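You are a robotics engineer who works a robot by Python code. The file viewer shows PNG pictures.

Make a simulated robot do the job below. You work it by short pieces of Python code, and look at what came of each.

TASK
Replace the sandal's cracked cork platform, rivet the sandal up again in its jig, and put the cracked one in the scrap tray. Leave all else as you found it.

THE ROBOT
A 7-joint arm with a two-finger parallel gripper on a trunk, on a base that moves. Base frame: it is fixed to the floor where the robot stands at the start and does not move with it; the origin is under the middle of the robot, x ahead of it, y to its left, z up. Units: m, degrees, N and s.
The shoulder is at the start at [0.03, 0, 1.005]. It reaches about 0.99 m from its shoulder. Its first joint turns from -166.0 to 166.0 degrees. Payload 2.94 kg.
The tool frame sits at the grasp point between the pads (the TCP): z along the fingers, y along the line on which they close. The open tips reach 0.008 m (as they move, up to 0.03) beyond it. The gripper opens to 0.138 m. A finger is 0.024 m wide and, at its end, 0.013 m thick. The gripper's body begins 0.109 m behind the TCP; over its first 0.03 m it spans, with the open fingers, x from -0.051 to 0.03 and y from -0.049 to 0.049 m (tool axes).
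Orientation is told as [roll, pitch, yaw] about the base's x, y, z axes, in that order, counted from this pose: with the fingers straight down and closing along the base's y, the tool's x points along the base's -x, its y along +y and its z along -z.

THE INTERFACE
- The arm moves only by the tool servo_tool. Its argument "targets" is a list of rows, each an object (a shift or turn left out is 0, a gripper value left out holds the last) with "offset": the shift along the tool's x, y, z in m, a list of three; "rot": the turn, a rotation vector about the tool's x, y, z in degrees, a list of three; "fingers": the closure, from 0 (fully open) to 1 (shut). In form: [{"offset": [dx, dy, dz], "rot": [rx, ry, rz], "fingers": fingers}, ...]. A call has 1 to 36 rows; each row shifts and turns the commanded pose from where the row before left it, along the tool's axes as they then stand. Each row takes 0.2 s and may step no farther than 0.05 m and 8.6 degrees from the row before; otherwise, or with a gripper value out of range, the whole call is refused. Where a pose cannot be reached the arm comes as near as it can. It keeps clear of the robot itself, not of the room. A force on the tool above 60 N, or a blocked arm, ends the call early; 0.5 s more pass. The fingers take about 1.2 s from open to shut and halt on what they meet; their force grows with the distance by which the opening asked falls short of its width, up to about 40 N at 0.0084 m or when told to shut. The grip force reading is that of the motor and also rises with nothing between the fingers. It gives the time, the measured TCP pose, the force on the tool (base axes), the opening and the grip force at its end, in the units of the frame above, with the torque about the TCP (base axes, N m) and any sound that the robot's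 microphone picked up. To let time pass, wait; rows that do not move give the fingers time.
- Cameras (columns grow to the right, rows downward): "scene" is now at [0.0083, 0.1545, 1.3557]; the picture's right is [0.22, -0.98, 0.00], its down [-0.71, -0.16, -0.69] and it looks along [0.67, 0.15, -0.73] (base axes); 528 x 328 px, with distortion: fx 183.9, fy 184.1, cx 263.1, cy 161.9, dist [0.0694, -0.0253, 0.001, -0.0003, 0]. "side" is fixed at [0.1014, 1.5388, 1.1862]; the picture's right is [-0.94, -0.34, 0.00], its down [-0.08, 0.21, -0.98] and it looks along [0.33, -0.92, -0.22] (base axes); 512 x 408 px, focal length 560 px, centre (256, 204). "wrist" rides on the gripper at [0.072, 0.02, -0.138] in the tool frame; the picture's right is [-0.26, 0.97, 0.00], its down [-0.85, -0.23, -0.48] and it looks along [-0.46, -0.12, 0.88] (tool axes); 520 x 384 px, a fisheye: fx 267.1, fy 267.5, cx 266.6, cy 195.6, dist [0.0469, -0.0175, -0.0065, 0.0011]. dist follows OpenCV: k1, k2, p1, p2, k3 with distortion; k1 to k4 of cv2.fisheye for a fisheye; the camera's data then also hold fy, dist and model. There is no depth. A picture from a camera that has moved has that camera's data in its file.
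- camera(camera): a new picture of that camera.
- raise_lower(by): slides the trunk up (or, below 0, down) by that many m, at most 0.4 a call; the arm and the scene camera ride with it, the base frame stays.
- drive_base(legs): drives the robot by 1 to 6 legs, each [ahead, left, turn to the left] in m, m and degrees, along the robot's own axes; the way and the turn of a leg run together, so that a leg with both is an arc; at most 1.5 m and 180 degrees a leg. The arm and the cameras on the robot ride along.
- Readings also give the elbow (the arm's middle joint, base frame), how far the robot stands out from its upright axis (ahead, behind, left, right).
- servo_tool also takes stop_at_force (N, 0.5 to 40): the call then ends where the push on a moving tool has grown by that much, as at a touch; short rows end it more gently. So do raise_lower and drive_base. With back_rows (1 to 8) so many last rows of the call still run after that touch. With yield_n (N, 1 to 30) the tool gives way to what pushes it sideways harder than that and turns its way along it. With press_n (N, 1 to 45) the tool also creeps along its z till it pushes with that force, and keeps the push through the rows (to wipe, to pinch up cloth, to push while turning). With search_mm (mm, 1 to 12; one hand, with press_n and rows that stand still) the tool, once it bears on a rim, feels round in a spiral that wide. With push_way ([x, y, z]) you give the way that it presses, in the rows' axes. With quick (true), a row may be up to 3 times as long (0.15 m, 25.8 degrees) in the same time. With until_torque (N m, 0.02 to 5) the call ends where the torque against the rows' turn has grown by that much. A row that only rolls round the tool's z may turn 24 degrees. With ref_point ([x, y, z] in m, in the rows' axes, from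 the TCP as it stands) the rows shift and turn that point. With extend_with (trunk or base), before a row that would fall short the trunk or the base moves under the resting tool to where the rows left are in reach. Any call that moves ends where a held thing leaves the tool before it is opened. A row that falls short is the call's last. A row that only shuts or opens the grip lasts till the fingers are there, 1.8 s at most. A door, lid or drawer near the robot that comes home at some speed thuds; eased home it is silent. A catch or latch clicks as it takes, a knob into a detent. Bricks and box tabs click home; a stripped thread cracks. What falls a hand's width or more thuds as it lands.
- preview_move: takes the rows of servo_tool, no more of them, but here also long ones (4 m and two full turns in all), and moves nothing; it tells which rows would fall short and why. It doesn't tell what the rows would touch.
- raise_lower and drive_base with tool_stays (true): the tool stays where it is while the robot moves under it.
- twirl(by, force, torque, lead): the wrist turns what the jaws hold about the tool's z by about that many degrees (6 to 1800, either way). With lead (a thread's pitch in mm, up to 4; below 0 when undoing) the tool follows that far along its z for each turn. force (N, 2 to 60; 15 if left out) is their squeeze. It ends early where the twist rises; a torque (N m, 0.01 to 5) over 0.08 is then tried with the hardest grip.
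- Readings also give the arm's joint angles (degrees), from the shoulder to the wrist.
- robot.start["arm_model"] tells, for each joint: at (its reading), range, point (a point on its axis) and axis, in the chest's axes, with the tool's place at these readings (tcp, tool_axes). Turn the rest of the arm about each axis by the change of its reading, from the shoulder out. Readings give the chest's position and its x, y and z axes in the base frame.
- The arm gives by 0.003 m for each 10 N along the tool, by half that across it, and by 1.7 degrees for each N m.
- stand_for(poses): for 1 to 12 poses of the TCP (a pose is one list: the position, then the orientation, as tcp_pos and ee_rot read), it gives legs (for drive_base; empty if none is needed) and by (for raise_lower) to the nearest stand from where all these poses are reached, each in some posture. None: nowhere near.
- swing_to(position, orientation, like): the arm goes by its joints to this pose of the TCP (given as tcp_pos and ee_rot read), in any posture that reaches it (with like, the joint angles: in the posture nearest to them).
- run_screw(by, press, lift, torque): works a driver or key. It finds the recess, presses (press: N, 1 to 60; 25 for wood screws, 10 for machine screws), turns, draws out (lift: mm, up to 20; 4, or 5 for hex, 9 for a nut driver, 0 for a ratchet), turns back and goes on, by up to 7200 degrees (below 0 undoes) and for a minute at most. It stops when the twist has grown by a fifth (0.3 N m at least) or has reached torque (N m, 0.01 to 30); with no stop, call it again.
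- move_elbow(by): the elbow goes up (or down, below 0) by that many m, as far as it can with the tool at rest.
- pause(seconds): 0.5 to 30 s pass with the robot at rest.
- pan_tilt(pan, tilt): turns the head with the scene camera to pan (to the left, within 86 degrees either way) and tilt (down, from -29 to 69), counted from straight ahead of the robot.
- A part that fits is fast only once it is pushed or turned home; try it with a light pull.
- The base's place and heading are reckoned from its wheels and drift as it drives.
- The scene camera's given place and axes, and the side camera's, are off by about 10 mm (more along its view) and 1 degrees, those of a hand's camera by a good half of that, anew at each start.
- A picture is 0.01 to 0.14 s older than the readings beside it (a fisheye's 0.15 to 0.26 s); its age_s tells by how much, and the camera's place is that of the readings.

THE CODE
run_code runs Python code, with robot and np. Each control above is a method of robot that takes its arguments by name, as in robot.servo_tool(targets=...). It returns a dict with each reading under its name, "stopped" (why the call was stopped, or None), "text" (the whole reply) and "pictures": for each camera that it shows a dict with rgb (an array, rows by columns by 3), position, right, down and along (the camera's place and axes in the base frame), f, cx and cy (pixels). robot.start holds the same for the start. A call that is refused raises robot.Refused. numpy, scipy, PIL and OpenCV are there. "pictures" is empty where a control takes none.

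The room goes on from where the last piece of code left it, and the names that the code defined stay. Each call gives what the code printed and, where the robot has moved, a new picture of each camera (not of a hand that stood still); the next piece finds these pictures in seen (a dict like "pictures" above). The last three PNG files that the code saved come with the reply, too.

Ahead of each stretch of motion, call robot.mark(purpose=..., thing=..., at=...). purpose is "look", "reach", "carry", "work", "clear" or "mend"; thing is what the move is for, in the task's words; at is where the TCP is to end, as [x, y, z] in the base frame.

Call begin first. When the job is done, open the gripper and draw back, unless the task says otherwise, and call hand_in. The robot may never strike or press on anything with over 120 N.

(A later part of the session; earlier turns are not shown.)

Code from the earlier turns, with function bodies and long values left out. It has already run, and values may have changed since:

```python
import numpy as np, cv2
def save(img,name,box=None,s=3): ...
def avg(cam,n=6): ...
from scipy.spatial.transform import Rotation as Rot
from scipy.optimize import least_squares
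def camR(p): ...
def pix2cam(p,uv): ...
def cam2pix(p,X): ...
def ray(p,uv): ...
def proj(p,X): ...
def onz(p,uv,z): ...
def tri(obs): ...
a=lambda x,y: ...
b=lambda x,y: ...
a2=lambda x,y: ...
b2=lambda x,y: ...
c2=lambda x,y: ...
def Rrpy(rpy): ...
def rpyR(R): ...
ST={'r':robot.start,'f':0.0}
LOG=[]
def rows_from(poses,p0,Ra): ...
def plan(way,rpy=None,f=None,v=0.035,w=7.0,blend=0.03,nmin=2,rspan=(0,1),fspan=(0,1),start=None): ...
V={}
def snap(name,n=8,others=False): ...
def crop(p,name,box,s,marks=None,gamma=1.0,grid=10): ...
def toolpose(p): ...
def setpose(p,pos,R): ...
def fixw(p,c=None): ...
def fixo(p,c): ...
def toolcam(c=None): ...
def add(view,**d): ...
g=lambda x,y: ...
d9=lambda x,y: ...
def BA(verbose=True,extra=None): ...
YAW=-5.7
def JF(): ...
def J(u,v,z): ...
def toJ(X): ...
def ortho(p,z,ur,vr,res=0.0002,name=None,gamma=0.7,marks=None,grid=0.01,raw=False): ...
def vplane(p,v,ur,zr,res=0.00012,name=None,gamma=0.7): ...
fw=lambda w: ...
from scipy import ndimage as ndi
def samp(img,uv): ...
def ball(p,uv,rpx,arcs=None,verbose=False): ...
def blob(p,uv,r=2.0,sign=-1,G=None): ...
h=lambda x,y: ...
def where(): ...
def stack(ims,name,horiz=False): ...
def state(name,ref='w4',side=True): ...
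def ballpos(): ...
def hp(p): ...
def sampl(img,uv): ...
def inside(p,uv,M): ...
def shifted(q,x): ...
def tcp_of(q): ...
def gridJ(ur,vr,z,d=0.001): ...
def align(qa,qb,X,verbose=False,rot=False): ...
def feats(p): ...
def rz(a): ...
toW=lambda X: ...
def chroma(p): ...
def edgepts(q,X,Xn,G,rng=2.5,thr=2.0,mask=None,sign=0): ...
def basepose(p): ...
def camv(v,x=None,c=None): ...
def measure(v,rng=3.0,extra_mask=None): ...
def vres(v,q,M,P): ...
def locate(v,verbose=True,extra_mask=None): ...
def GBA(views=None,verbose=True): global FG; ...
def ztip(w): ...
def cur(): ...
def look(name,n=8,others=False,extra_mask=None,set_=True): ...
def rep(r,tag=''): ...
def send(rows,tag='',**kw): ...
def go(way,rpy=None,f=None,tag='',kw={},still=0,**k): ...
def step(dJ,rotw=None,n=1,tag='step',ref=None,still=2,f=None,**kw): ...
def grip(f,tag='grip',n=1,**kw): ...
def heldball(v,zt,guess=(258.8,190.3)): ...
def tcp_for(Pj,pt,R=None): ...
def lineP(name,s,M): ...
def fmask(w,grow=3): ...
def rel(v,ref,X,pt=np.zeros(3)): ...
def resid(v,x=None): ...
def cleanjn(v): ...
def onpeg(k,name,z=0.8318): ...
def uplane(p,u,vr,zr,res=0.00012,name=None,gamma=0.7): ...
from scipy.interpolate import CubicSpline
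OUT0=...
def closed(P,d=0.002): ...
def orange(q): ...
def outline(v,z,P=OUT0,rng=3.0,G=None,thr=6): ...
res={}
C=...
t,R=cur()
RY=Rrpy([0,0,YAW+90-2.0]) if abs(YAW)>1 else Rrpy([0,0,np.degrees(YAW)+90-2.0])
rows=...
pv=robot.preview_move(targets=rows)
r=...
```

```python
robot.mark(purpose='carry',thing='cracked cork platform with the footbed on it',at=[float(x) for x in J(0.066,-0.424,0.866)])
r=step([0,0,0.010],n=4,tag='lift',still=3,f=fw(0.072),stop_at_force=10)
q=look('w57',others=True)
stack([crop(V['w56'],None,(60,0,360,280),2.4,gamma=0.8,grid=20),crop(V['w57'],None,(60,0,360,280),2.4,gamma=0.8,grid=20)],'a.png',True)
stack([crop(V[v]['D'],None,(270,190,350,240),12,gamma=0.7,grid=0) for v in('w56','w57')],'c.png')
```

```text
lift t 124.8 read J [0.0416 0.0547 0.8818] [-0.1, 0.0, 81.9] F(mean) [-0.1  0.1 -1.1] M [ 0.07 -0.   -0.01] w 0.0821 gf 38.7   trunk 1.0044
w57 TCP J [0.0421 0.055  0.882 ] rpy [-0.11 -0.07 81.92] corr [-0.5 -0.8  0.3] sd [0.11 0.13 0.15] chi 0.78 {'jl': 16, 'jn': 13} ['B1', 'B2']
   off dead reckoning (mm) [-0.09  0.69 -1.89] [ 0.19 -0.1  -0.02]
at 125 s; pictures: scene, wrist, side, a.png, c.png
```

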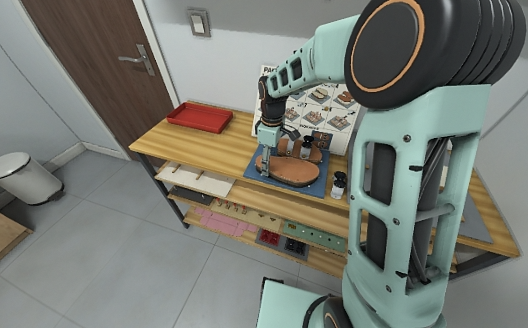

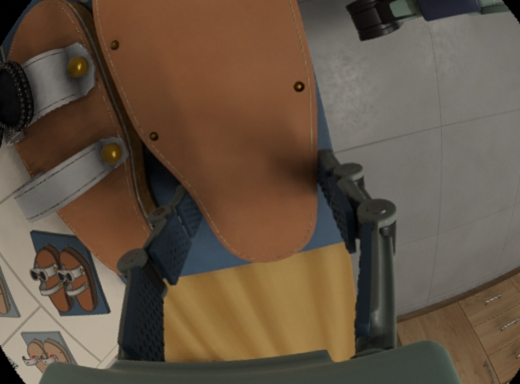

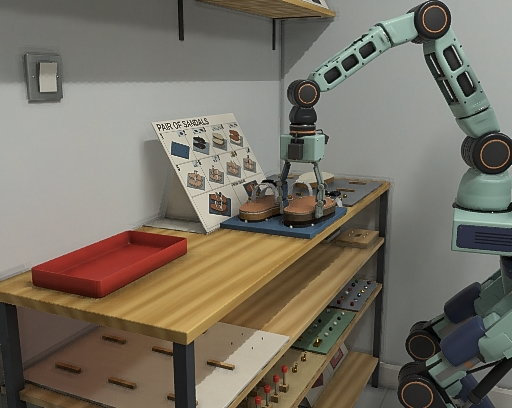

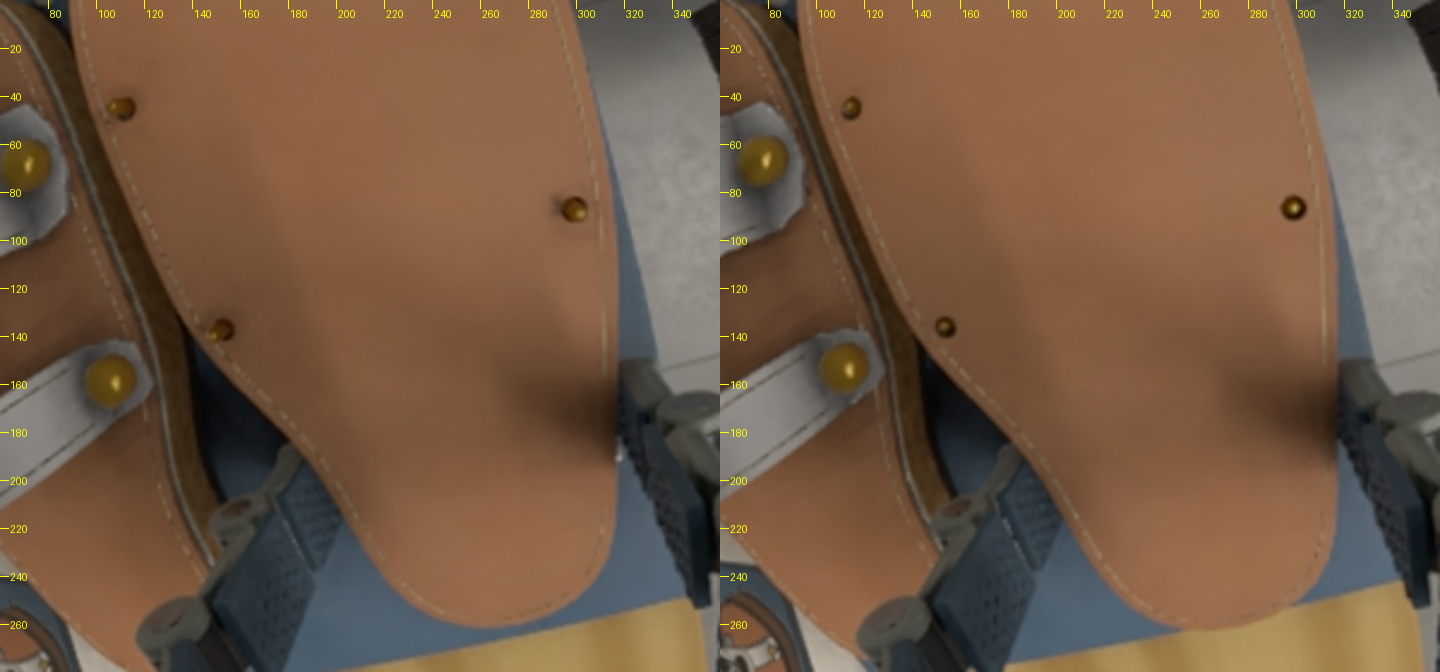

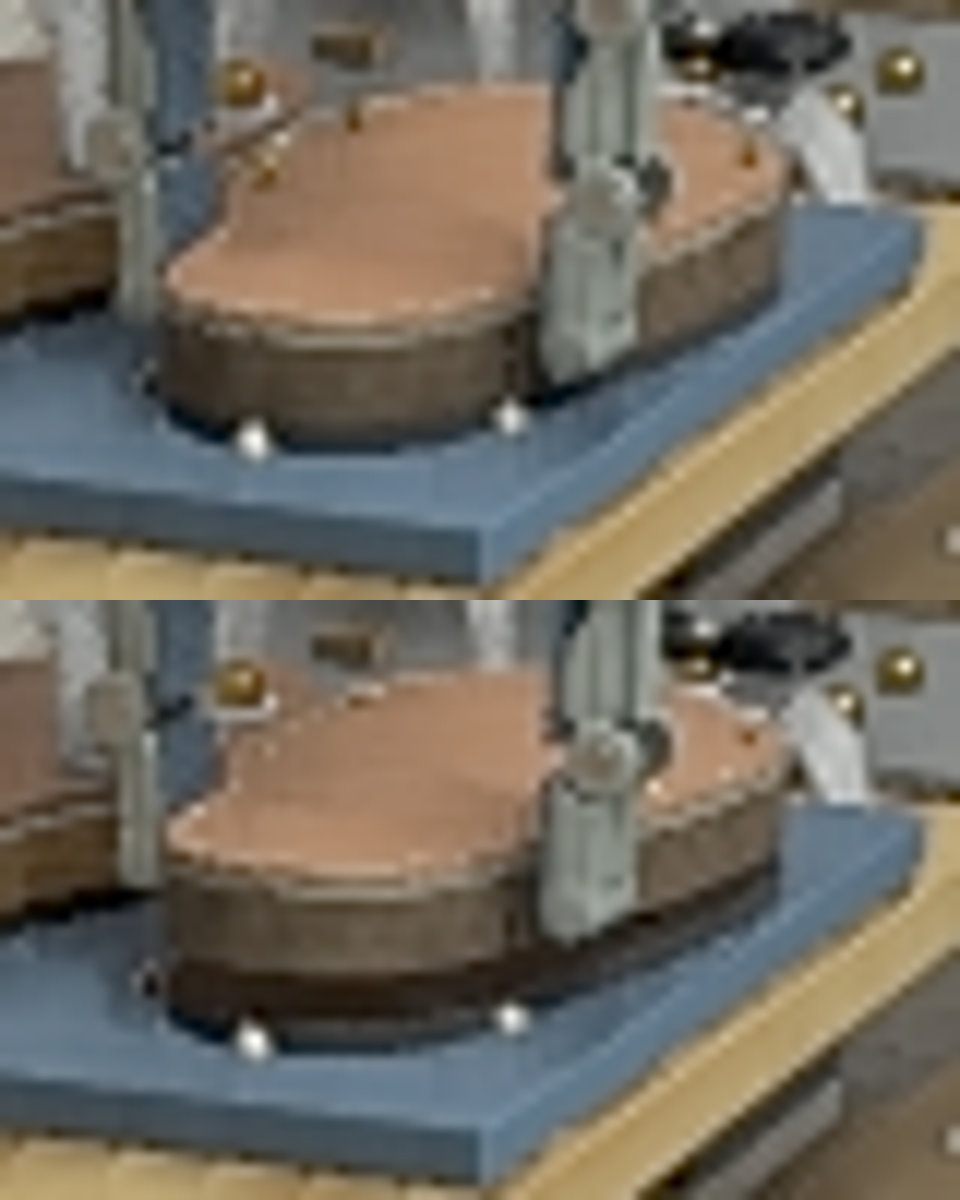

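```python
ZF=0.8645
C0,T0=closed(OUT0); N0=np.c_[T0[:,1],-T0[:,0]]; N0/=np.linalg.norm(N0,axis=1)[:,None]
if (N0*(C0-C0.mean(0))).sum()<0: N0=-N0
Dm=[]
for v in ['w53','w54','w49','w47','w51','w55','w56']:
    q,C,T,ok,uv=outline(v,ZF); d=np.full(len(C),np.nan); d[ok]=((toJ(onz(q,uv[ok],ZF))[:,:2]-C[ok])*N0[ok]).sum(1); Dm.append(d)
Dm=np.array(Dm); d=np.nanmedian(Dm,0); idx=np.arange(len(d)); g=np.isfinite(d); d=np.interp(idx,idx[g],d[g]); d=ndi.gaussian_filter1d(ndi.median_filter(d,5,mode='wrap'),1.5,mode='wrap')
print('per-view scatter mm',np.nanmedian(np.abs(Dm-d),1)*1000)
OUT=C0+N0*d[:,None]; TOUT=np.roll(OUT,-1,0)-np.roll(OUT,1,0); TOUT/=np.linalg.norm(TOUT,axis=1)[:,None]
PC=np.array([0.042,0.043,0.0])   # part frame: J axes at rest, origin on the top face at the grip line
def partX(x,P,z0):  # x: shift (J) and rotvec (J) of the part; P: (u,v[,dz]) at rest
    P=np.atleast_2d(P); P3=np.c_[P,np.zeros(len(P))] if P.shape[1]==2 else P
    return toW(Rot.from_rotvec(x[3:]).apply(P3-PC)+PC+[0,0,z0]+x[:3])
def fitpart(v,x0,z0=ZF,G=None,holes=None,thr=6,rngs=(5,2.5,2),sel=None,prior=(0.005,0.005,0.005,0.05,0.05,0.05),sign=0,verbose=True):
    q=camv(v); G=orange(q) if G is None else G; x=np.array(x0,float); pr=np.array(prior)
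    for rng in rngs:
        ok,uv,n=edgepts(q,partX(x,OUT,z0),partX(x,OUT+TOUT*0.001,z0),G,rng=rng,thr=thr,sign=sign)
        if sel is not None: ok&=sel
        def f(y):
            r=list(((proj(q,partX(y,OUT[ok],z0))-uv[ok])*n[ok]).sum(1)/0.4)+list((y-x0)/pr)
            for P,px in holes or []: r+=list((proj(q,partX(y,P,z0))[0]-px)/0.12)
            return np.array(r)
        s=least_squares(f,x,loss='cauchy',f_scale=1.0,x_scale=1e-3); x=s.x
    sd=np.sqrt(np.diag(np.linalg.inv(s.jac.T@s.jac)))
    if verbose: print(v,'part shift mm',(x[:3]*1000).round(2),'rot deg',np.degrees(x[3:]).round(2),'sd',(sd[:3]*1000).round(2),np.degrees(sd[3:]).round(2),'n',ok.sum(),'mad px',np.median(np.abs(s.fun[:ok.sum()]))*0.4)
    return x
x56=fitpart('w56',np.zeros(6)); x57=fitpart('w57',np.r_[0,0,0.008,0.02,0,0])
q=camv('w57')
for nm,g in (('R1',(299,86.5)),('R3',(153.7,136)),('R4',(114.5,45))):
    c,a,s=blob(q,g,4.5); print(nm,c,a,s)
q2=avg('wrist',8); print(np.abs(q2['rgb'].astype(float)-V['w57']['rgb']).mean())
```

```text
per-view scatter mm [0.0737 0.0726 0.08   0.0961 0.0877 0.1573 0.177 ]
w56 part shift mm [ 0.16  0.3  -0.25] rot deg [0.06 0.43 0.35] sd [0.13 0.34 0.28] [0.18 0.47 0.06] n 172 mad px 0.08368251466210067
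w57 part shift mm [0.05 0.65 7.9 ] rot deg [1.76 0.29 0.26] sd [0.15 0.36 0.3 ] [0.19 0.56 0.06] n 167 mad px 0.10300790264074802
R1 [299.4114  86.7092] 103.03703488851156 1.0170408670931441
R3 [156.0014 138.5234] -50.89872414778557 1.839559335211537
R4 [114.0841  48.9695] -66.53005596297665 2.9005032235311967
1.2833633814102565
at 125 s; pictures: none, as the robot has not moved
```

```python
r=step([0,0,0.013],rotw=[-1.6,0,0],ref=[0.012,0,0.015],n=4,tag='lift',still=3,stop_at_force=5)
q=look('w58',others=True)
x58=fitpart('w58',np.r_[0,0,0.021,0.0,0,0.005])
stack([crop(V['w57'],None,(60,0,360,280),2.4,gamma=0.8,grid=20),crop(V['w58'],None,(60,0,360,280),2.4,gamma=0.8,grid=20)],'a.png',True)
stack([crop(V[v]['D'],None,(270,185,350,235),12,gamma=0.7,grid=0) for v in('w57','w58')],'c.png')
```

```text
lift t 126.4 read J [0.0422 0.0548 0.8956] [-0.1, 1.2, 82.0] F(mean) [-0.2  0.1 -1.8] M [ 0.11  0.01 -0.01] w 0.0821 gf 38.8   trunk 1.0044
w58 TCP J [0.0426 0.0552 0.8955] rpy [-0.13  1.16 81.93] corr [ 0.3 -0.2 -0.4] sd [0.13 0.16 0.18] chi 0.93 {'jl': 11, 'jn': 15} ['B1', 'B2']
   off dead reckoning (mm) [ 0.5  -0.26  0.77] [ 0.37 -0.01  0.01]
w58 part shift mm [ 0.96 -1.31 24.79] rot deg [4.98 2.08 0.83] sd [0.13 0.82 0.73] [0.3  0.9  0.12] n 135 mad px 0.23537106632380822
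at 126 s; pictures: scene, wrist, side, a.png, c.png
```

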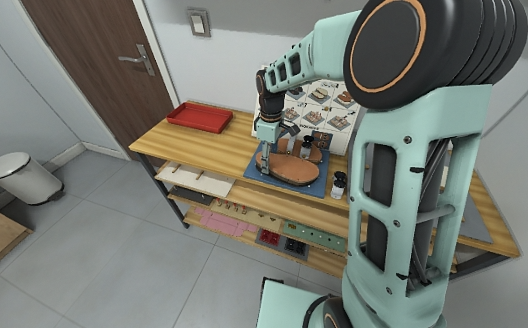

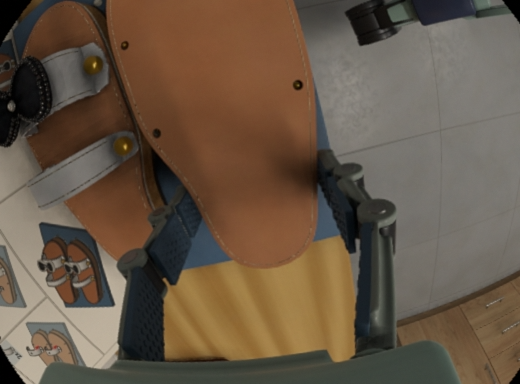

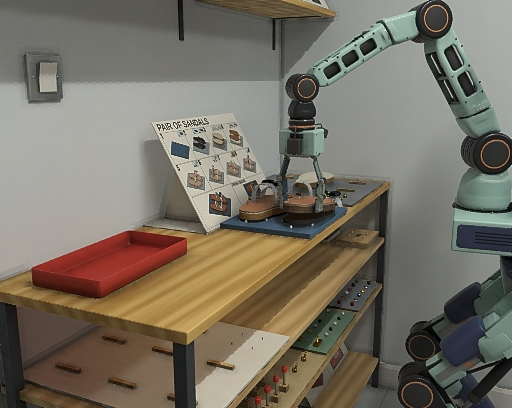

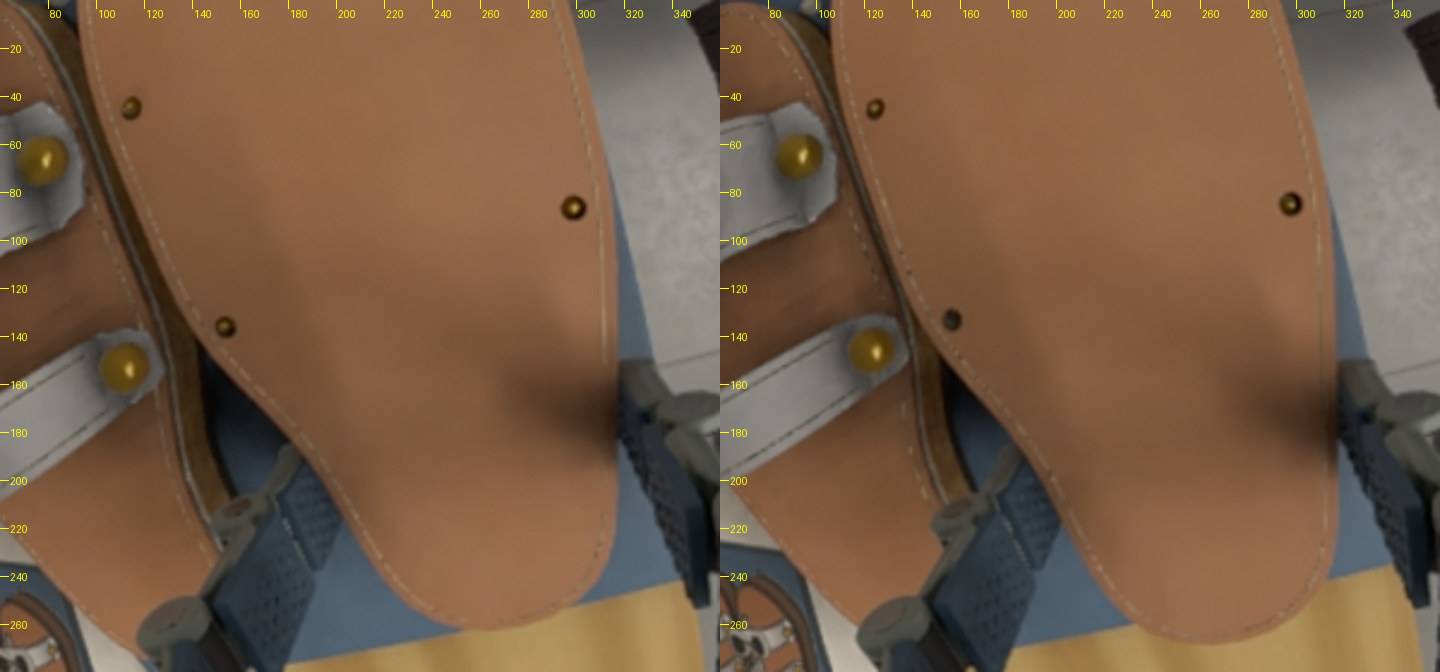

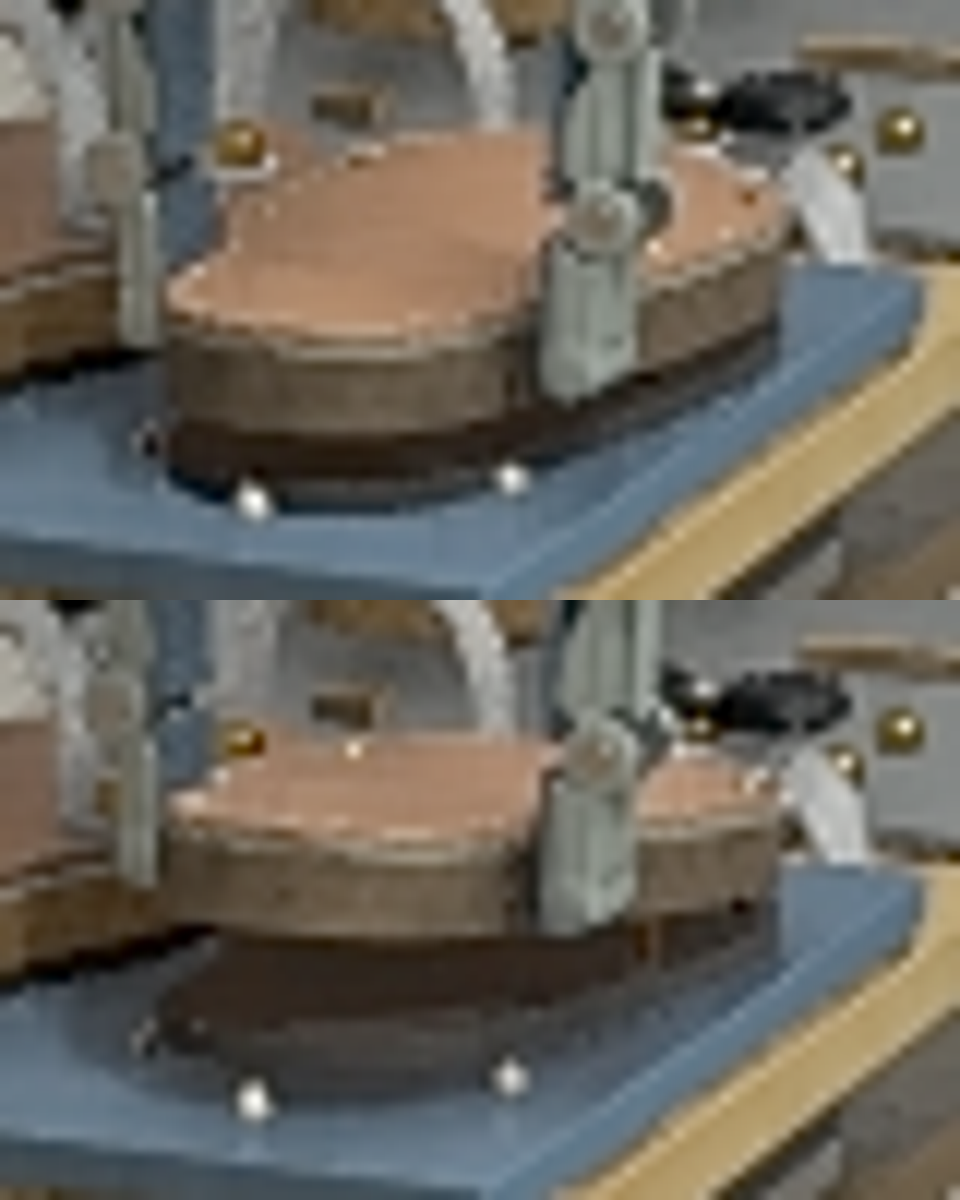

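```python
x58=fitpart('w58',np.r_[0.0005,-0.001,0.022,0.11,0,0.005],rngs=(6,3,2,2))
P=OUT; x_,y_=P[:,0],P[:,1]; cr=x_*np.roll(y_,-1)-np.roll(x_,-1)*y_; A=cr.sum()/2
COM=np.array([((x_+np.roll(x_,-1))*cr).sum(),((y_+np.roll(y_,-1))*cr).sum()])/(6*A); print('area',abs(A),'COM',COM)
for tag,r_ in LOG:
    if 'lean' in tag or 'lever' in tag or 'tilt' in tag or 'pull' in tag: print(tag,r_['wrist_force'],r_['moment'],r_['grasp_force'])
NOUT=np.c_[TOUT[:,1],-TOUT[:,0]]
if (NOUT*(OUT-OUT.mean(0))).sum()<0: NOUT=-NOUT
for i in range(len(OUT)):
    if -0.08<OUT[i,1]<0.07 and i%2==0: print((OUT[i]*1000).round(1),round(np.degrees(np.arctan(NOUT[i,1]/NOUT[i,0])),1),end=' | ')
ortho(camv('w55'),ZF,(-0.025,0.17),(-0.08,0.08),res=0.00017,name='a.png')
print(robot.pause.__doc__)
```

```text
w58 part shift mm [ 0.51 -0.7  21.8 ] rot deg [7.49 0.37 0.31] sd [0.12 0.43 0.37] [0.2  0.58 0.08] n 163 mad px 0.12476048784115196
area 0.02055796710142256 COM [ 0.0454 -0.0132]
pull [1.2, 0.3, -2.2] [-0.03, 0.02, -0.04] 39.7
twistpull [0.1, 0.3, -2.6] [-0.01, 0.04, 0.0] 39.8
lean13 [0.8, -0.6, 0.5] [-0.01, 0.12, -0.05] 40.0
lean22 [-0.8, -1.6, 4.9] [-0.05, 0.02, -0.03] 39.9
lean13 [-1.8, 2.6, 0.1] [0.05, 0.12, 0.01] 39.8
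lean22 [-0.9, -0.4, 2.5] [-0.01, 0.02, -0.01] 40.3
lean17 [2.1, -2.5, 2.2] [-0.07, -0.03, 0.0] 40.0
lean15 [3.0, -0.6, 2.2] [0.04, -0.07, -0.01] 36.7
[ 5.8 68.6] -14.2 | [ 4.8 64.7] -13.2 | [ 4.  60.8] -11.8 | [ 3.2 56.9] -11.9 | [ 2.3 53. ] -12.1 | [ 1.5 49.1] -12.5 | [ 0.6 45.2] -13.0 | [-0.3 41.3] -13.1 | [-1.2 37.4] -12.8 | [-2.1 33.5] -13.0 | [-3.  29.6] -13.4 | [-3.9 25.7] -13.4 | [-4.8 21.8] -13.0 | [-5.7 17.9] -12.8 | [-6.6 14. ] -12.4 | [-7.4 10.1] -11.3 | [-8.2  6.2] -9.8 | [-8.8  2.2] -9.0 | [-9.4 -1.7] -7.9 | [-9.9 -5.7] -6.4 | [-10.3  -9.7] -4.3 | [-10.5 -13.7] -2.9 | [-10.7 -17.6] -2.8 | [-10.9 -21.6] -3.0 | [-11.1 -25.6] -3.2 | [-11.4 -29.6] -3.0 | [-11.6 -33.6] -2.5 | [-11.7 -37.6] -2.0 | [-11.8 -41.6] -2.0 | [-12.  -45.6] -1.0 | [-11.9 -49.6] 2.1 | [-11.7 -53.6] 6.1 | [-11.1 -57.5] 10.7 | [-10.2 -61.4] 15.2 | [ -9.  -65.2] 18.3 | [ -7.7 -68.9] 22.1 | [ -6.1 -72.5] 25.3 | [ -4.3 -76.1] 27.0 | [ -2.4 -79.6] 29.0 | [ 99.4 -79.6] -6.1 | [ 99.8 -75.6] -5.1 | [100.1 -71.6] -3.7 | [100.3 -67.6] -2.1 | [100.4 -63.6] -0.9 | [100.5 -59.6] -0.6 | [100.5 -55.6] 0.0 | [100.4 -51.6] 2.0 | [100.3 -47.6] 2.7 | [100.1 -43.6] 1.8 | [100.  -39.6] 1.7 | [ 99.9 -35.6] 1.5 | [ 99.8 -31.7] 1.4 | [ 99.7 -27.7] 1.2 | [ 99.6 -23.7] 1.4 | [ 99.5 -19.7] 2.4 | [ 99.3 -15.7] 3.2 | [ 99.  -11.7] 4.4 | [98.6 -7.7] 6.2 | [98.1 -3.8] 8.6 | [97.4  0.1] 12.9 | [96.4  3.9] 17.4 | [95.1  7.7] 20.0 | [93.7 11.4] 21.9 | [92.1 15.1] 22.8 | [90.5 18.8] 23.0 | [89.  22.5] 22.4 | [87.5 26.2] 21.7 | [86. 30.] 20.2 | [84.7 33.8] 17.8 | [83.6 37.6] 15.2 | [82.6 41.5] 11.9 | [81.9 45.5] 9.4 | [81.3 49.5] 7.3 | [80.9 53.5] 5.7 | [80.5 57.5] 4.8 | [80.2 61.5] 4.4 | [79.9 65.5] 5.0 | [79.5 69.5] 5.7 | None
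at 126 s; pictures: a.png
```

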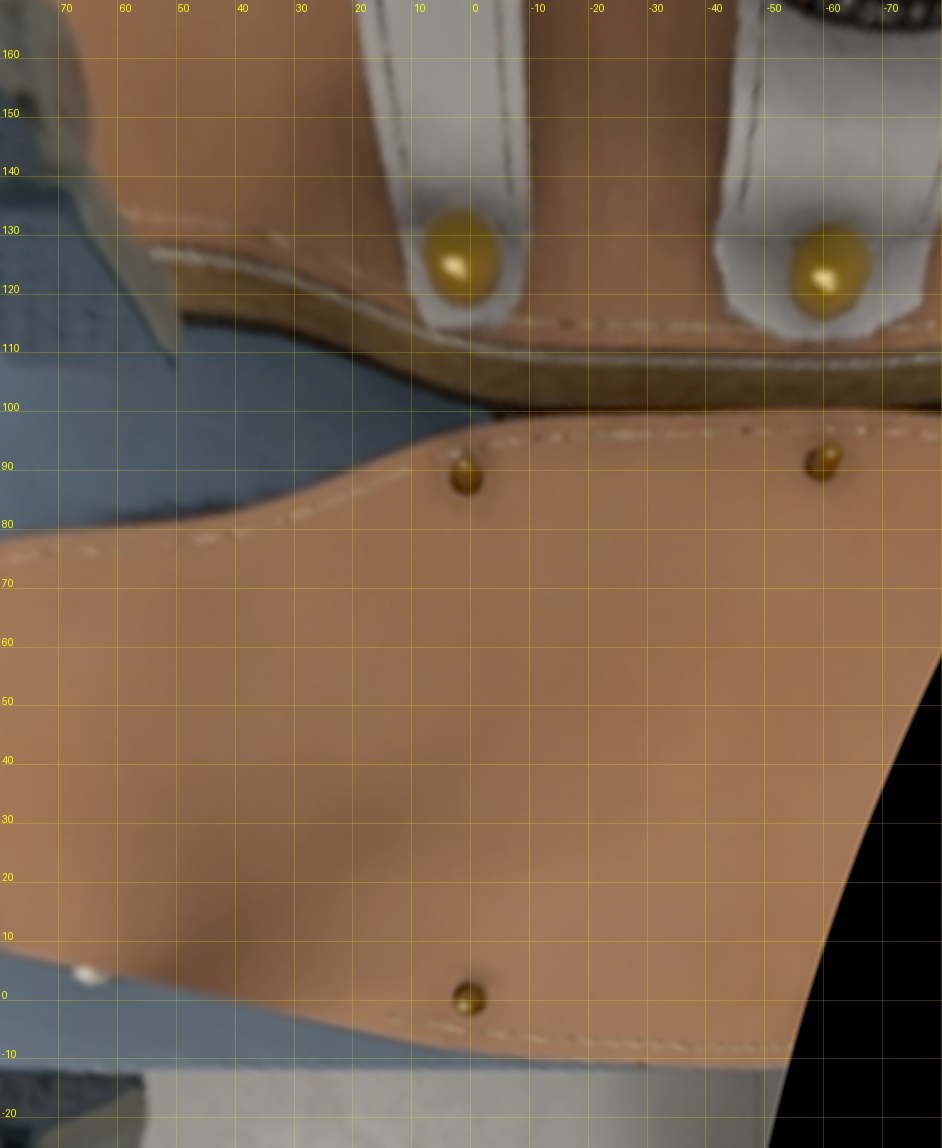

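```python
from matplotlib.path import Path as _P
```

```text
Traceback (most recent call last):
  File "code84", line 1, in <module>
    from matplotlib.path import Path as _P
ModuleNotFoundError: No module named 'matplotlib'
at 126 s; pictures: none, as the robot has not moved
```

```python
OD,TD=closed(OUT[::2],0.0004); TD/=np.linalg.norm(TD,axis=1)[:,None]; ND=np.c_[TD[:,1],-TD[:,0]]
if (ND*(OD-OD.mean(0))).sum()<0: ND=-ND
REAR=OD*[-1,1]+[0.2104,0]
def gripgeo(psi,vin,m=0.003):
    a=np.array([np.cos(np.radians(psi)),np.sin(np.radians(psi))]); b=np.array([-a[1],a[0]])
    inner=OD[OD[:,0]>0.06]; c=inner[np.abs(inner[:,1]-vin).argmin()]; s=c@b
    sel=np.where(np.abs(OD@b-s)<=0.012)[0]; y=OD[sel]@a; i1=sel[y.argmax()]; i0=sel[y.argmin()]; w=y.max()-y.min(); cen=a*(y.max()+y.min())/2+b*s
    d=OD[i1]-OD[i0]; d/=np.linalg.norm(d); f1=np.degrees(np.arccos(d@ND[i1])); f0=np.degrees(np.arccos(-d@ND[i0])); arm=np.cross(d,OD[i0]-COM)
    box=np.array([cen+a*(w/2+m+0.013)+b*t for t in np.linspace(-0.012,0.012,25)])
    cl=np.min([np.interp(p[1],*(lambda E:(E[np.argsort(E[:,1]),1],E[np.argsort(E[:,1]),0]))(REAR[REAR[:,0]<0.15]))-p[0] for p in box])
    return dict(cen=cen,w=w,c1=OD[i1],c0=OD[i0],f1=f1,f0=f0,arm=arm,cl=cl)
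for psi in (5,10,14,18,21,24):
    for vin in (0.016,0.020,0.024,0.028):
        g=gripgeo(psi,vin); print(psi,vin,'cen',(g['cen']*1000).round(1),'w %.1f'%(g['w']*1000),'contacts',(g['c1']*1000).round(0),(g['c0']*1000).round(0),'fric %.0f %.0f arm %.1f clear %.1f'%(g['f1'],g['f0'],g['arm']*1000,g['cl']*1000))
```

```text
5 0.016 cen [42.2 11.6] w 106.4 contacts [96.  4.] [-10.  -5.] fric 13 12 arm 13.2 clear 2.4
5 0.02 cen [41.7 15.8] w 104.4 contacts [95.  9.] [-9. -1.] fric 16 13 arm 17.3 clear 5.4
5 0.024 cen [41.3 19.9] w 102.1 contacts [93. 13.] [-9.  4.] fric 17 14 arm 21.5 clear 8.6
5 0.028 cen [40.8 24.1] w 99.7 contacts [91. 17.] [-8.  8.] fric 18 15 arm 25.7 clear 12.1
10 0.016 cen [40.7  7. ] w 108.3 contacts [96.  5.] [-11. -14.] fric 8 13 arm 8.8 clear 3.3
10 0.02 cen [40.1 11.2] w 106.6 contacts [95.  9.] [-10. -10.] fric 11 14 arm 13.1 clear 6.3
10 0.024 cen [39.5 15.5] w 104.5 contacts [93. 13.] [-10.  -5.] fric 12 17 arm 17.4 clear 9.6
10 0.028 cen [39.  19.7] w 102.1 contacts [91. 17.] [-9. -1.] fric 13 18 arm 21.8 clear 13.1
14 0.016 cen [39.7  3. ] w 110.3 contacts [96.  5.] [-11. -22.] fric 4 17 arm 5.2 clear 4.0
14 0.02 cen [39.1  7.3] w 108.6 contacts [95.  9.] [-11. -17.] fric 7 17 arm 9.5 clear 7.1
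14 0.024 cen [38.4 11.6] w 106.6 contacts [93. 13.] [-10. -13.] fric 9 17 arm 14.0 clear 10.4
14 0.028 cen [37.7 15.9] w 104.6 contacts [91. 17.] [-10.  -8.] fric 9 19 arm 18.2 clear 13.8
18 0.016 cen [38.6 -1.3] w 113.0 contacts [96.  5.] [-11. -30.] fric 0 21 arm 1.4 clear 4.8
18 0.02 cen [38.1  3.1] w 111.2 contacts [95.  9.] [-11. -25.] fric 3 21 arm 5.8 clear 7.9
18 0.024 cen [37.4  7.5] w 109.2 contacts [93. 13.] [-11. -21.] fric 5 21 arm 10.3 clear 11.2
18 0.028 cen [36.7 11.9] w 107.1 contacts [91. 17.] [-11. -16.] fric 5 21 arm 14.7 clear 14.7
21 0.016 cen [38.  -4.7] w 115.5 contacts [94.  9.] [-12. -37.] fric 2 25 arm 1.1 clear 5.3
21 0.02 cen [37.3 -0.2] w 113.6 contacts [94.  9.] [-11. -32.] fric 0 24 arm 3.2 clear 8.5
21 0.024 cen [36.6  4.2] w 111.6 contacts [93. 13.] [-11. -27.] fric 1 24 arm 7.4 clear 11.9
21 0.028 cen [36.1  8.7] w 109.9 contacts [83. 40.] [-11. -22.] fric 20 36 arm 23.4 clear 15.0
24 0.016 cen [37.7 -8.1] w 119.0 contacts [87. 27.] [-12. -43.] fric 14 37 arm 8.7 clear 5.3
24 0.02 cen [37.  -3.6] w 117.1 contacts [86. 31.] [-12. -38.] fric 16 37 arm 12.8 clear 8.6
24 0.024 cen [36.4  0.9] w 115.4 contacts [84. 35.] [-12. -33.] fric 19 38 arm 16.8 clear 11.7
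24 0.028 cen [35.9  5.5] w 113.9 contacts [83. 40.] [-11. -29.] fric 22 39 arm 20.7 clear 14.7
at 126 s; pictures: none, as the robot has not moved
```

```python
t56,R56=tcp_of(camv('w56'))
robot.mark(purpose='mend',thing='cracked cork platform, tilted on its posts',at=[float(x) for x in t56])
r=go([t56+[0,0,0.0005]],R56,tag='lower back',v=0.005,kw=dict(stop_at_force=4),still=3)
q=look('w59',others=True)
x59=fitpart('w59',np.r_[0,0,0.001,0.0,0,0.005],rngs=(6,3,2,2))
stack([crop(V['w56'],None,(60,0,360,280),2.4,gamma=0.8,grid=20),crop(V['w59'],None,(60,0,360,280),2.4,gamma=0.8,grid=20)],'a.png',True)
stack([crop(V[v]['D'],None,(270,185,350,235),12,gamma=0.7,grid=0) for v in('w56','w59')],'c.png')
```

```text
lower back t 128.6 read J [0.0409 0.0549 0.873 ] [0.0, 0.6, 82.3] F(mean) [ 0.4  0.5 -0.4] M [-0.03 -0.04  0.04] w 0.0821 gf 38.2   trunk 1.0044
w59 TCP J [0.0413 0.0547 0.8741] rpy [-0.05  0.72 82.19] corr [-0.  -0.6  1.1] sd [0.11 0.13 0.17] chi 0.77 {'jl': 22, 'jn': 14} ['B1', 'B2']
   off dead reckoning (mm) [-0.8   0.32 -0.29] [-0.58  0.07  0.24]
w59 part shift mm [-0.6  -0.61  0.28] rot deg [0.26 0.65 0.48] sd [0.13 0.35 0.29] [0.17 0.47 0.05] n 171 mad px 0.08811591817880031
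at 129 s; pictures: scene, wrist, side, a.png, c.png
```

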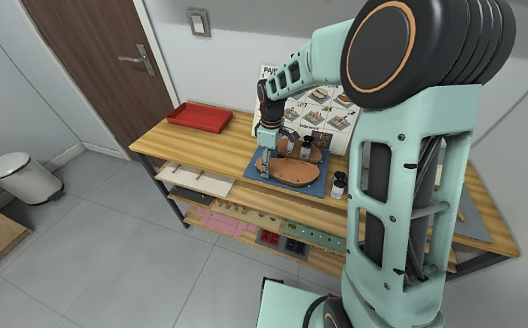

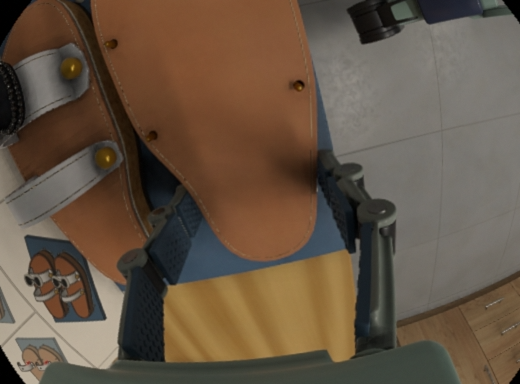

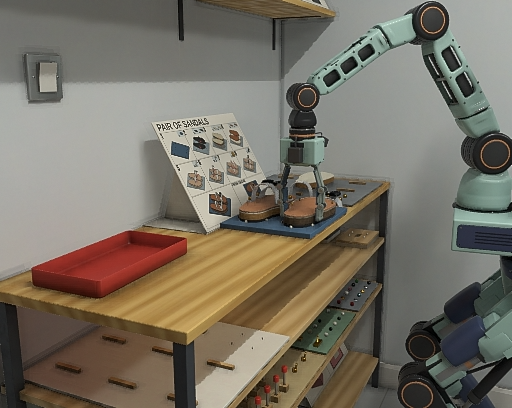

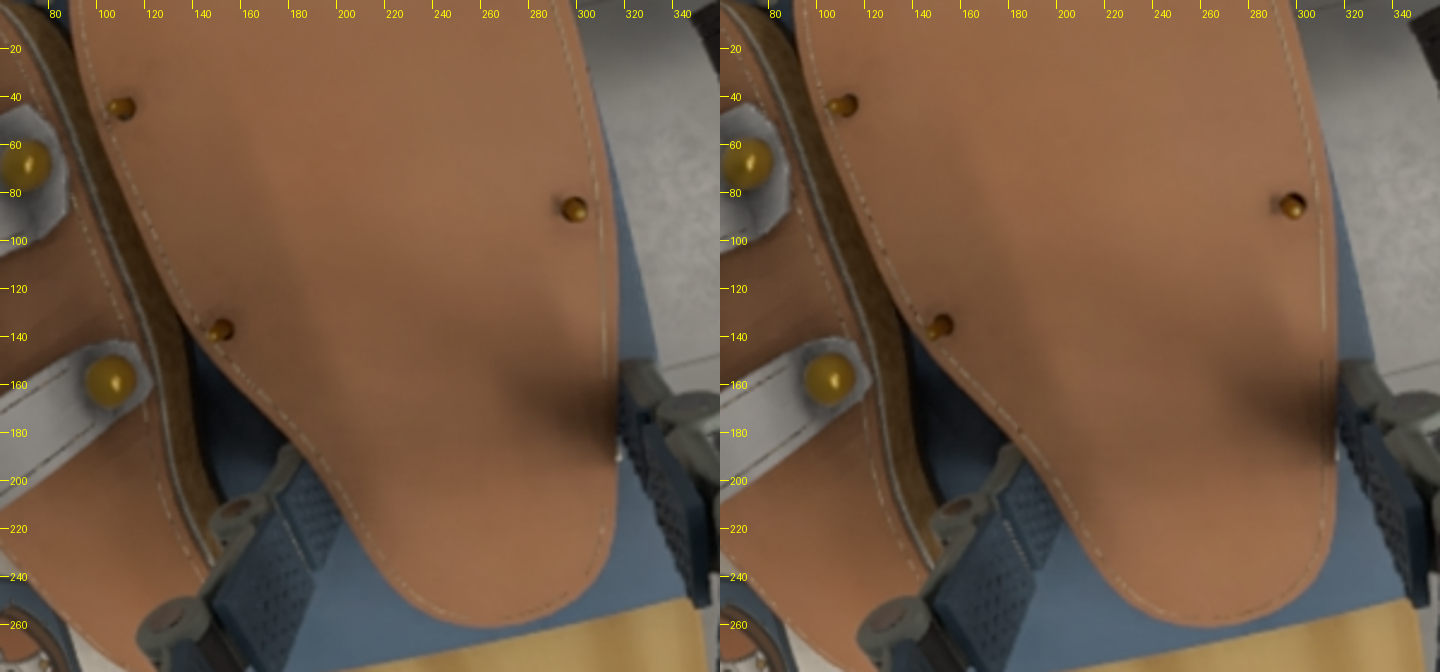

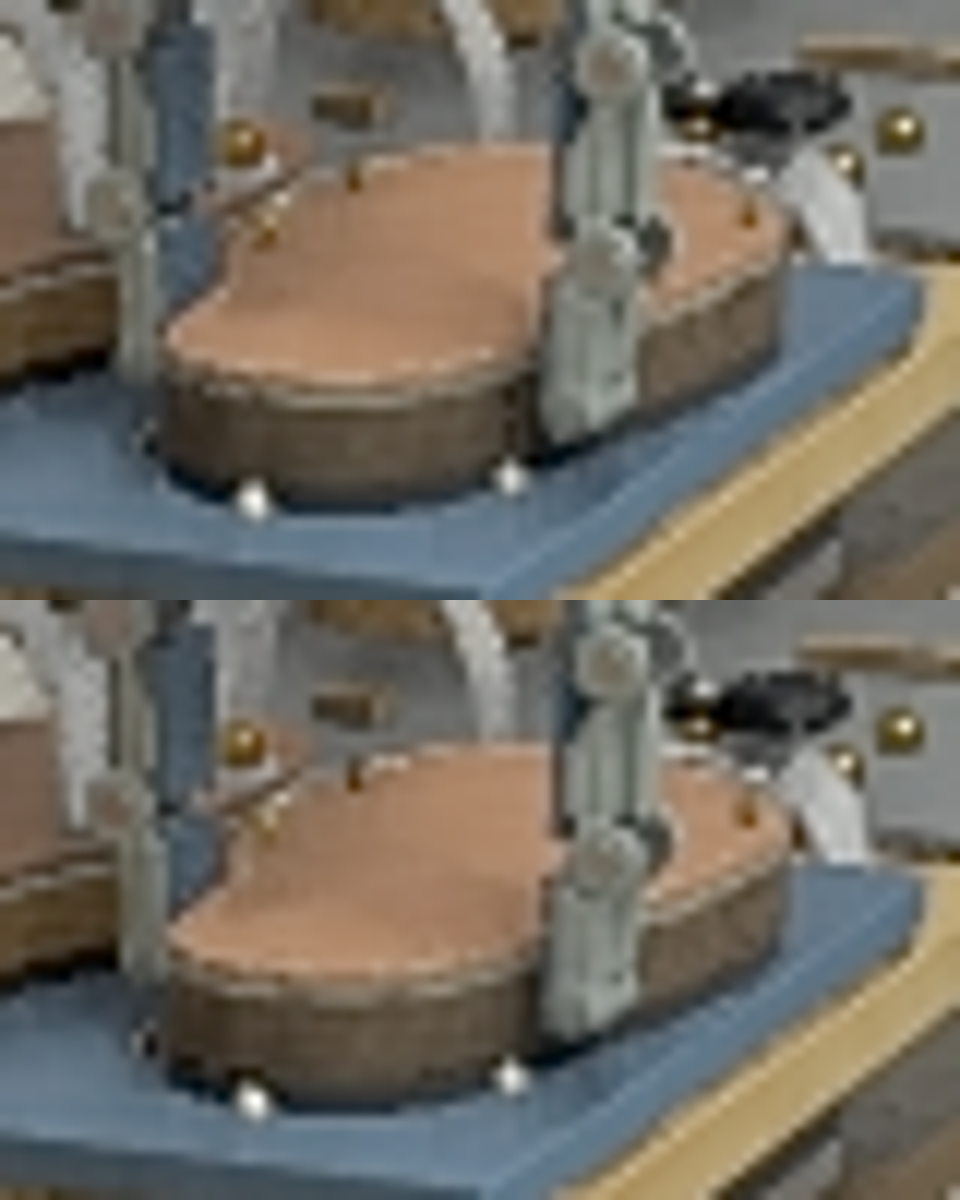

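```python
PSI=10.0; GG=gripgeo(PSI,0.020); RG=Rrpy([0,0,-5.7+90+PSI])
sh=np.array([-0.0007,-0.0007])
def clearance(t,R,w,own=OD+sh):
    tj=toJ(t)[:2]; a=(R[:,1]@JF())[:2]; b=(R[:,0]@JF())[:2]; out=[]
    for P in (own,REAR):
        x=(P-tj)@b; y=(P-tj)@a
        out.append([np.min(np.hypot(np.maximum(np.abs(x)-0.012,0),np.maximum(np.abs(s*y-(w/2+0.0065))-0.0065,0))) for s in(1,-1)])
    return (np.array(out)*1000).round(1).ravel()
t,R=cur(); tg=J(*(GG['cen']+sh),0.8675)
for s_ in np.linspace(0,1,6):
    Ri=Rot.from_rotvec(Rot.from_matrix(RG@R.T).as_rotvec()*s_).as_matrix()@R; print(round(s_,1),clearance(t+(tg-t)*s_,Ri,0.099+0.016*min(1,s_*1.6)))
robot.mark(purpose='mend',thing='cracked cork platform (new grip nearer its middle)',at=[float(x) for x in tg])
r=grip(fw(0.099),'open')
r=go([tg],RG,fw(0.115),tag='slide to arch',v=0.012,w=4,fspan=(0,0.6),kw=dict(stop_at_force=3),still=3)
q=look('w60',others=True)
x60=fitpart('w60',x59*[1,1,0,0,0,1],rngs=(4,2,2))
print(clearance(*cur(),ST['r']['grip_width'],own=toJ(partX(x60,OD,ZF))[:,:2]))
crop(V['w60'],'a.png',(0,0,520,384),2.5,gamma=0.8,grid=20)
```

```text
0.0 [  8.3   8.2 129.1  23.3]
0.2 [  8.2   8.9 128.4  18.6]
0.4 [  8.    9.  128.3  13.9]
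0.6 [  7.7   9.  128.8   9.5]
0.8 [  5.8   6.7 127.5   7.1]
1.0 [  4.1   4.1 126.3   5.3]
open t 129.3 read J [0.0414 0.0535 0.875 ] [0.0, 0.6, 82.3] F(mean) [-0.3  0.1  0.1] M [ 0.04 -0.01  0.01] w 0.0988 gf 0.1   trunk 1.0044
slide to arch t 131.9 read J [0.0384 0.0107 0.8684] [-0.1, -0.2, 94.1] F(mean) [-0.2 -0.1 -0.2] M [-0.    0.02  0.  ] w 0.1144 gf 0.1   trunk 1.0044
w60 TCP J [0.0391 0.0115 0.8685] rpy [-0.08 -0.26 94.16] corr [ 0.5 -0.1 -0. ] sd [0.1  0.12 0.16] chi 0.55 {'jl': 22, 'jn': 24} ['B1', 'B2']
   off dead reckoning (mm) [-0.3   0.97  1.01] [ 0.26 -0.06 -0.14]
w60 part shift mm [-1.01 -1.79 -0.08] rot deg [ 0.6  -0.71  0.42] sd [0.17 0.25 0.14] [0.14 0.53 0.06] n 198 mad px 0.13305752895537093
[  4.4   4.1 126.4   6.1]
at 132 s; pictures: scene, wrist, side, a.png
```

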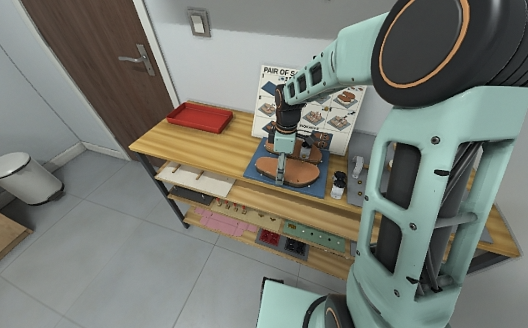

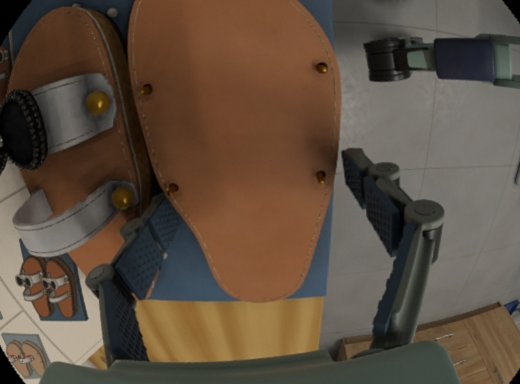

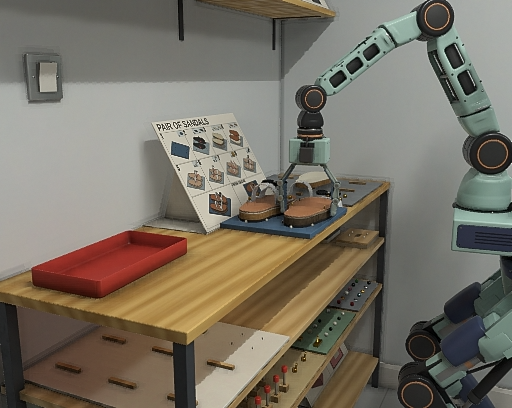

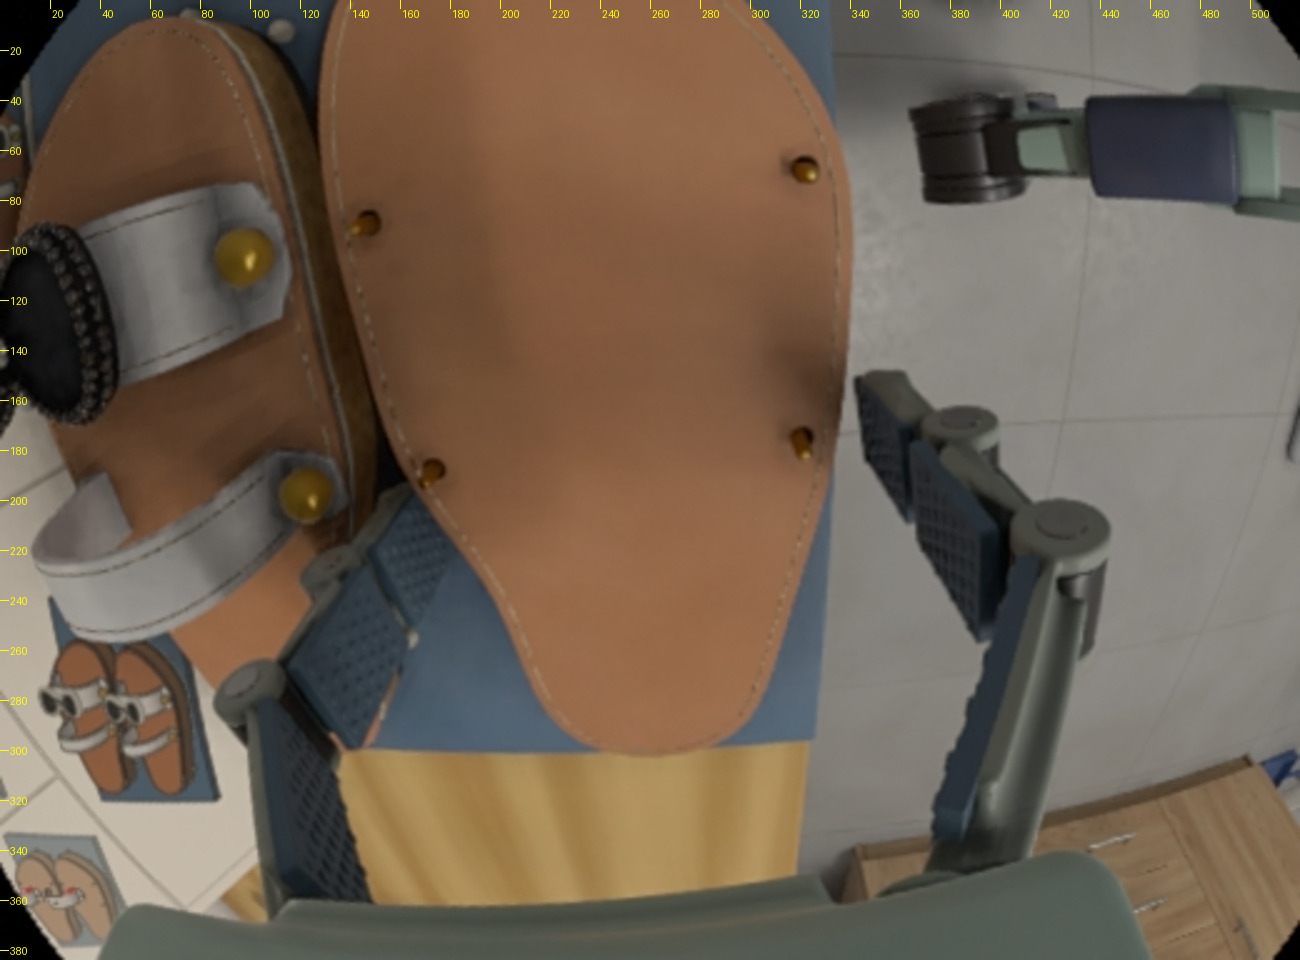

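```python
r=send([{'fingers':fw(0.106)},{'fingers':fw(0.096)},{}],'grip platform')
robot.mark(purpose='carry',thing='cracked cork platform with the footbed on it',at=[float(x) for x in J(0.063,-0.467,0.860)])
r=step([0.0004,0.0005,0.012],n=4,tag='lift',still=3,stop_at_force=6)
q=look('w61',others=True)
x61=fitpart('w61',x60*[1,1,0,0,0,1]+[0,0,0.011,0,0,0],rngs=(5,3,2,2))
stack([crop(V['w60'],None,(80,0,380,310),2.4,gamma=0.8,grid=20),crop(V['w61'],None,(80,0,380,310),2.4,gamma=0.8,grid=20)],'a.png',True)
stack([crop(V[v]['D'],None,(270,185,350,235),12,gamma=0.7,grid=0) for v in('w60','w61')],'c.png')
```

```text
grip platform t 133.1 read J [0.0384 0.0106 0.8687] [-0.1, -0.2, 94.1] F(mean) [ 0.1 -0.2  0.3] M [0.   0.   0.03] w 0.1051 gf 34.2   trunk 1.0044
lift t 134.7 read J [0.0382 0.0121 0.8809] [-0.1, -0.3, 94.1] F(mean) [ 0.1 -0.3 -1.1] M [-0.    0.01  0.  ] w 0.1051 gf 33.7   trunk 1.0044
w61 TCP J [0.0392 0.012  0.8802] rpy [-0.2  -0.28 94.12] corr [-0.2 -0.4 -0.1] sd [0.1  0.12 0.16] chi 0.59 {'jl': 15, 'jn': 19} ['B1', 'B2']
   off dead reckoning (mm) [-0.34  0.07 -0.35] [ 0.03 -0.12 -0.04]
w61 part shift mm [-1.61  0.   10.82] rot deg [ 0.27 -1.2   0.18] sd [0.18 0.33 0.14] [0.19 0.56 0.07] n 172 mad px 0.09232855593379148
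at 135 s; pictures: scene, wrist, side, a.png, c.png
```

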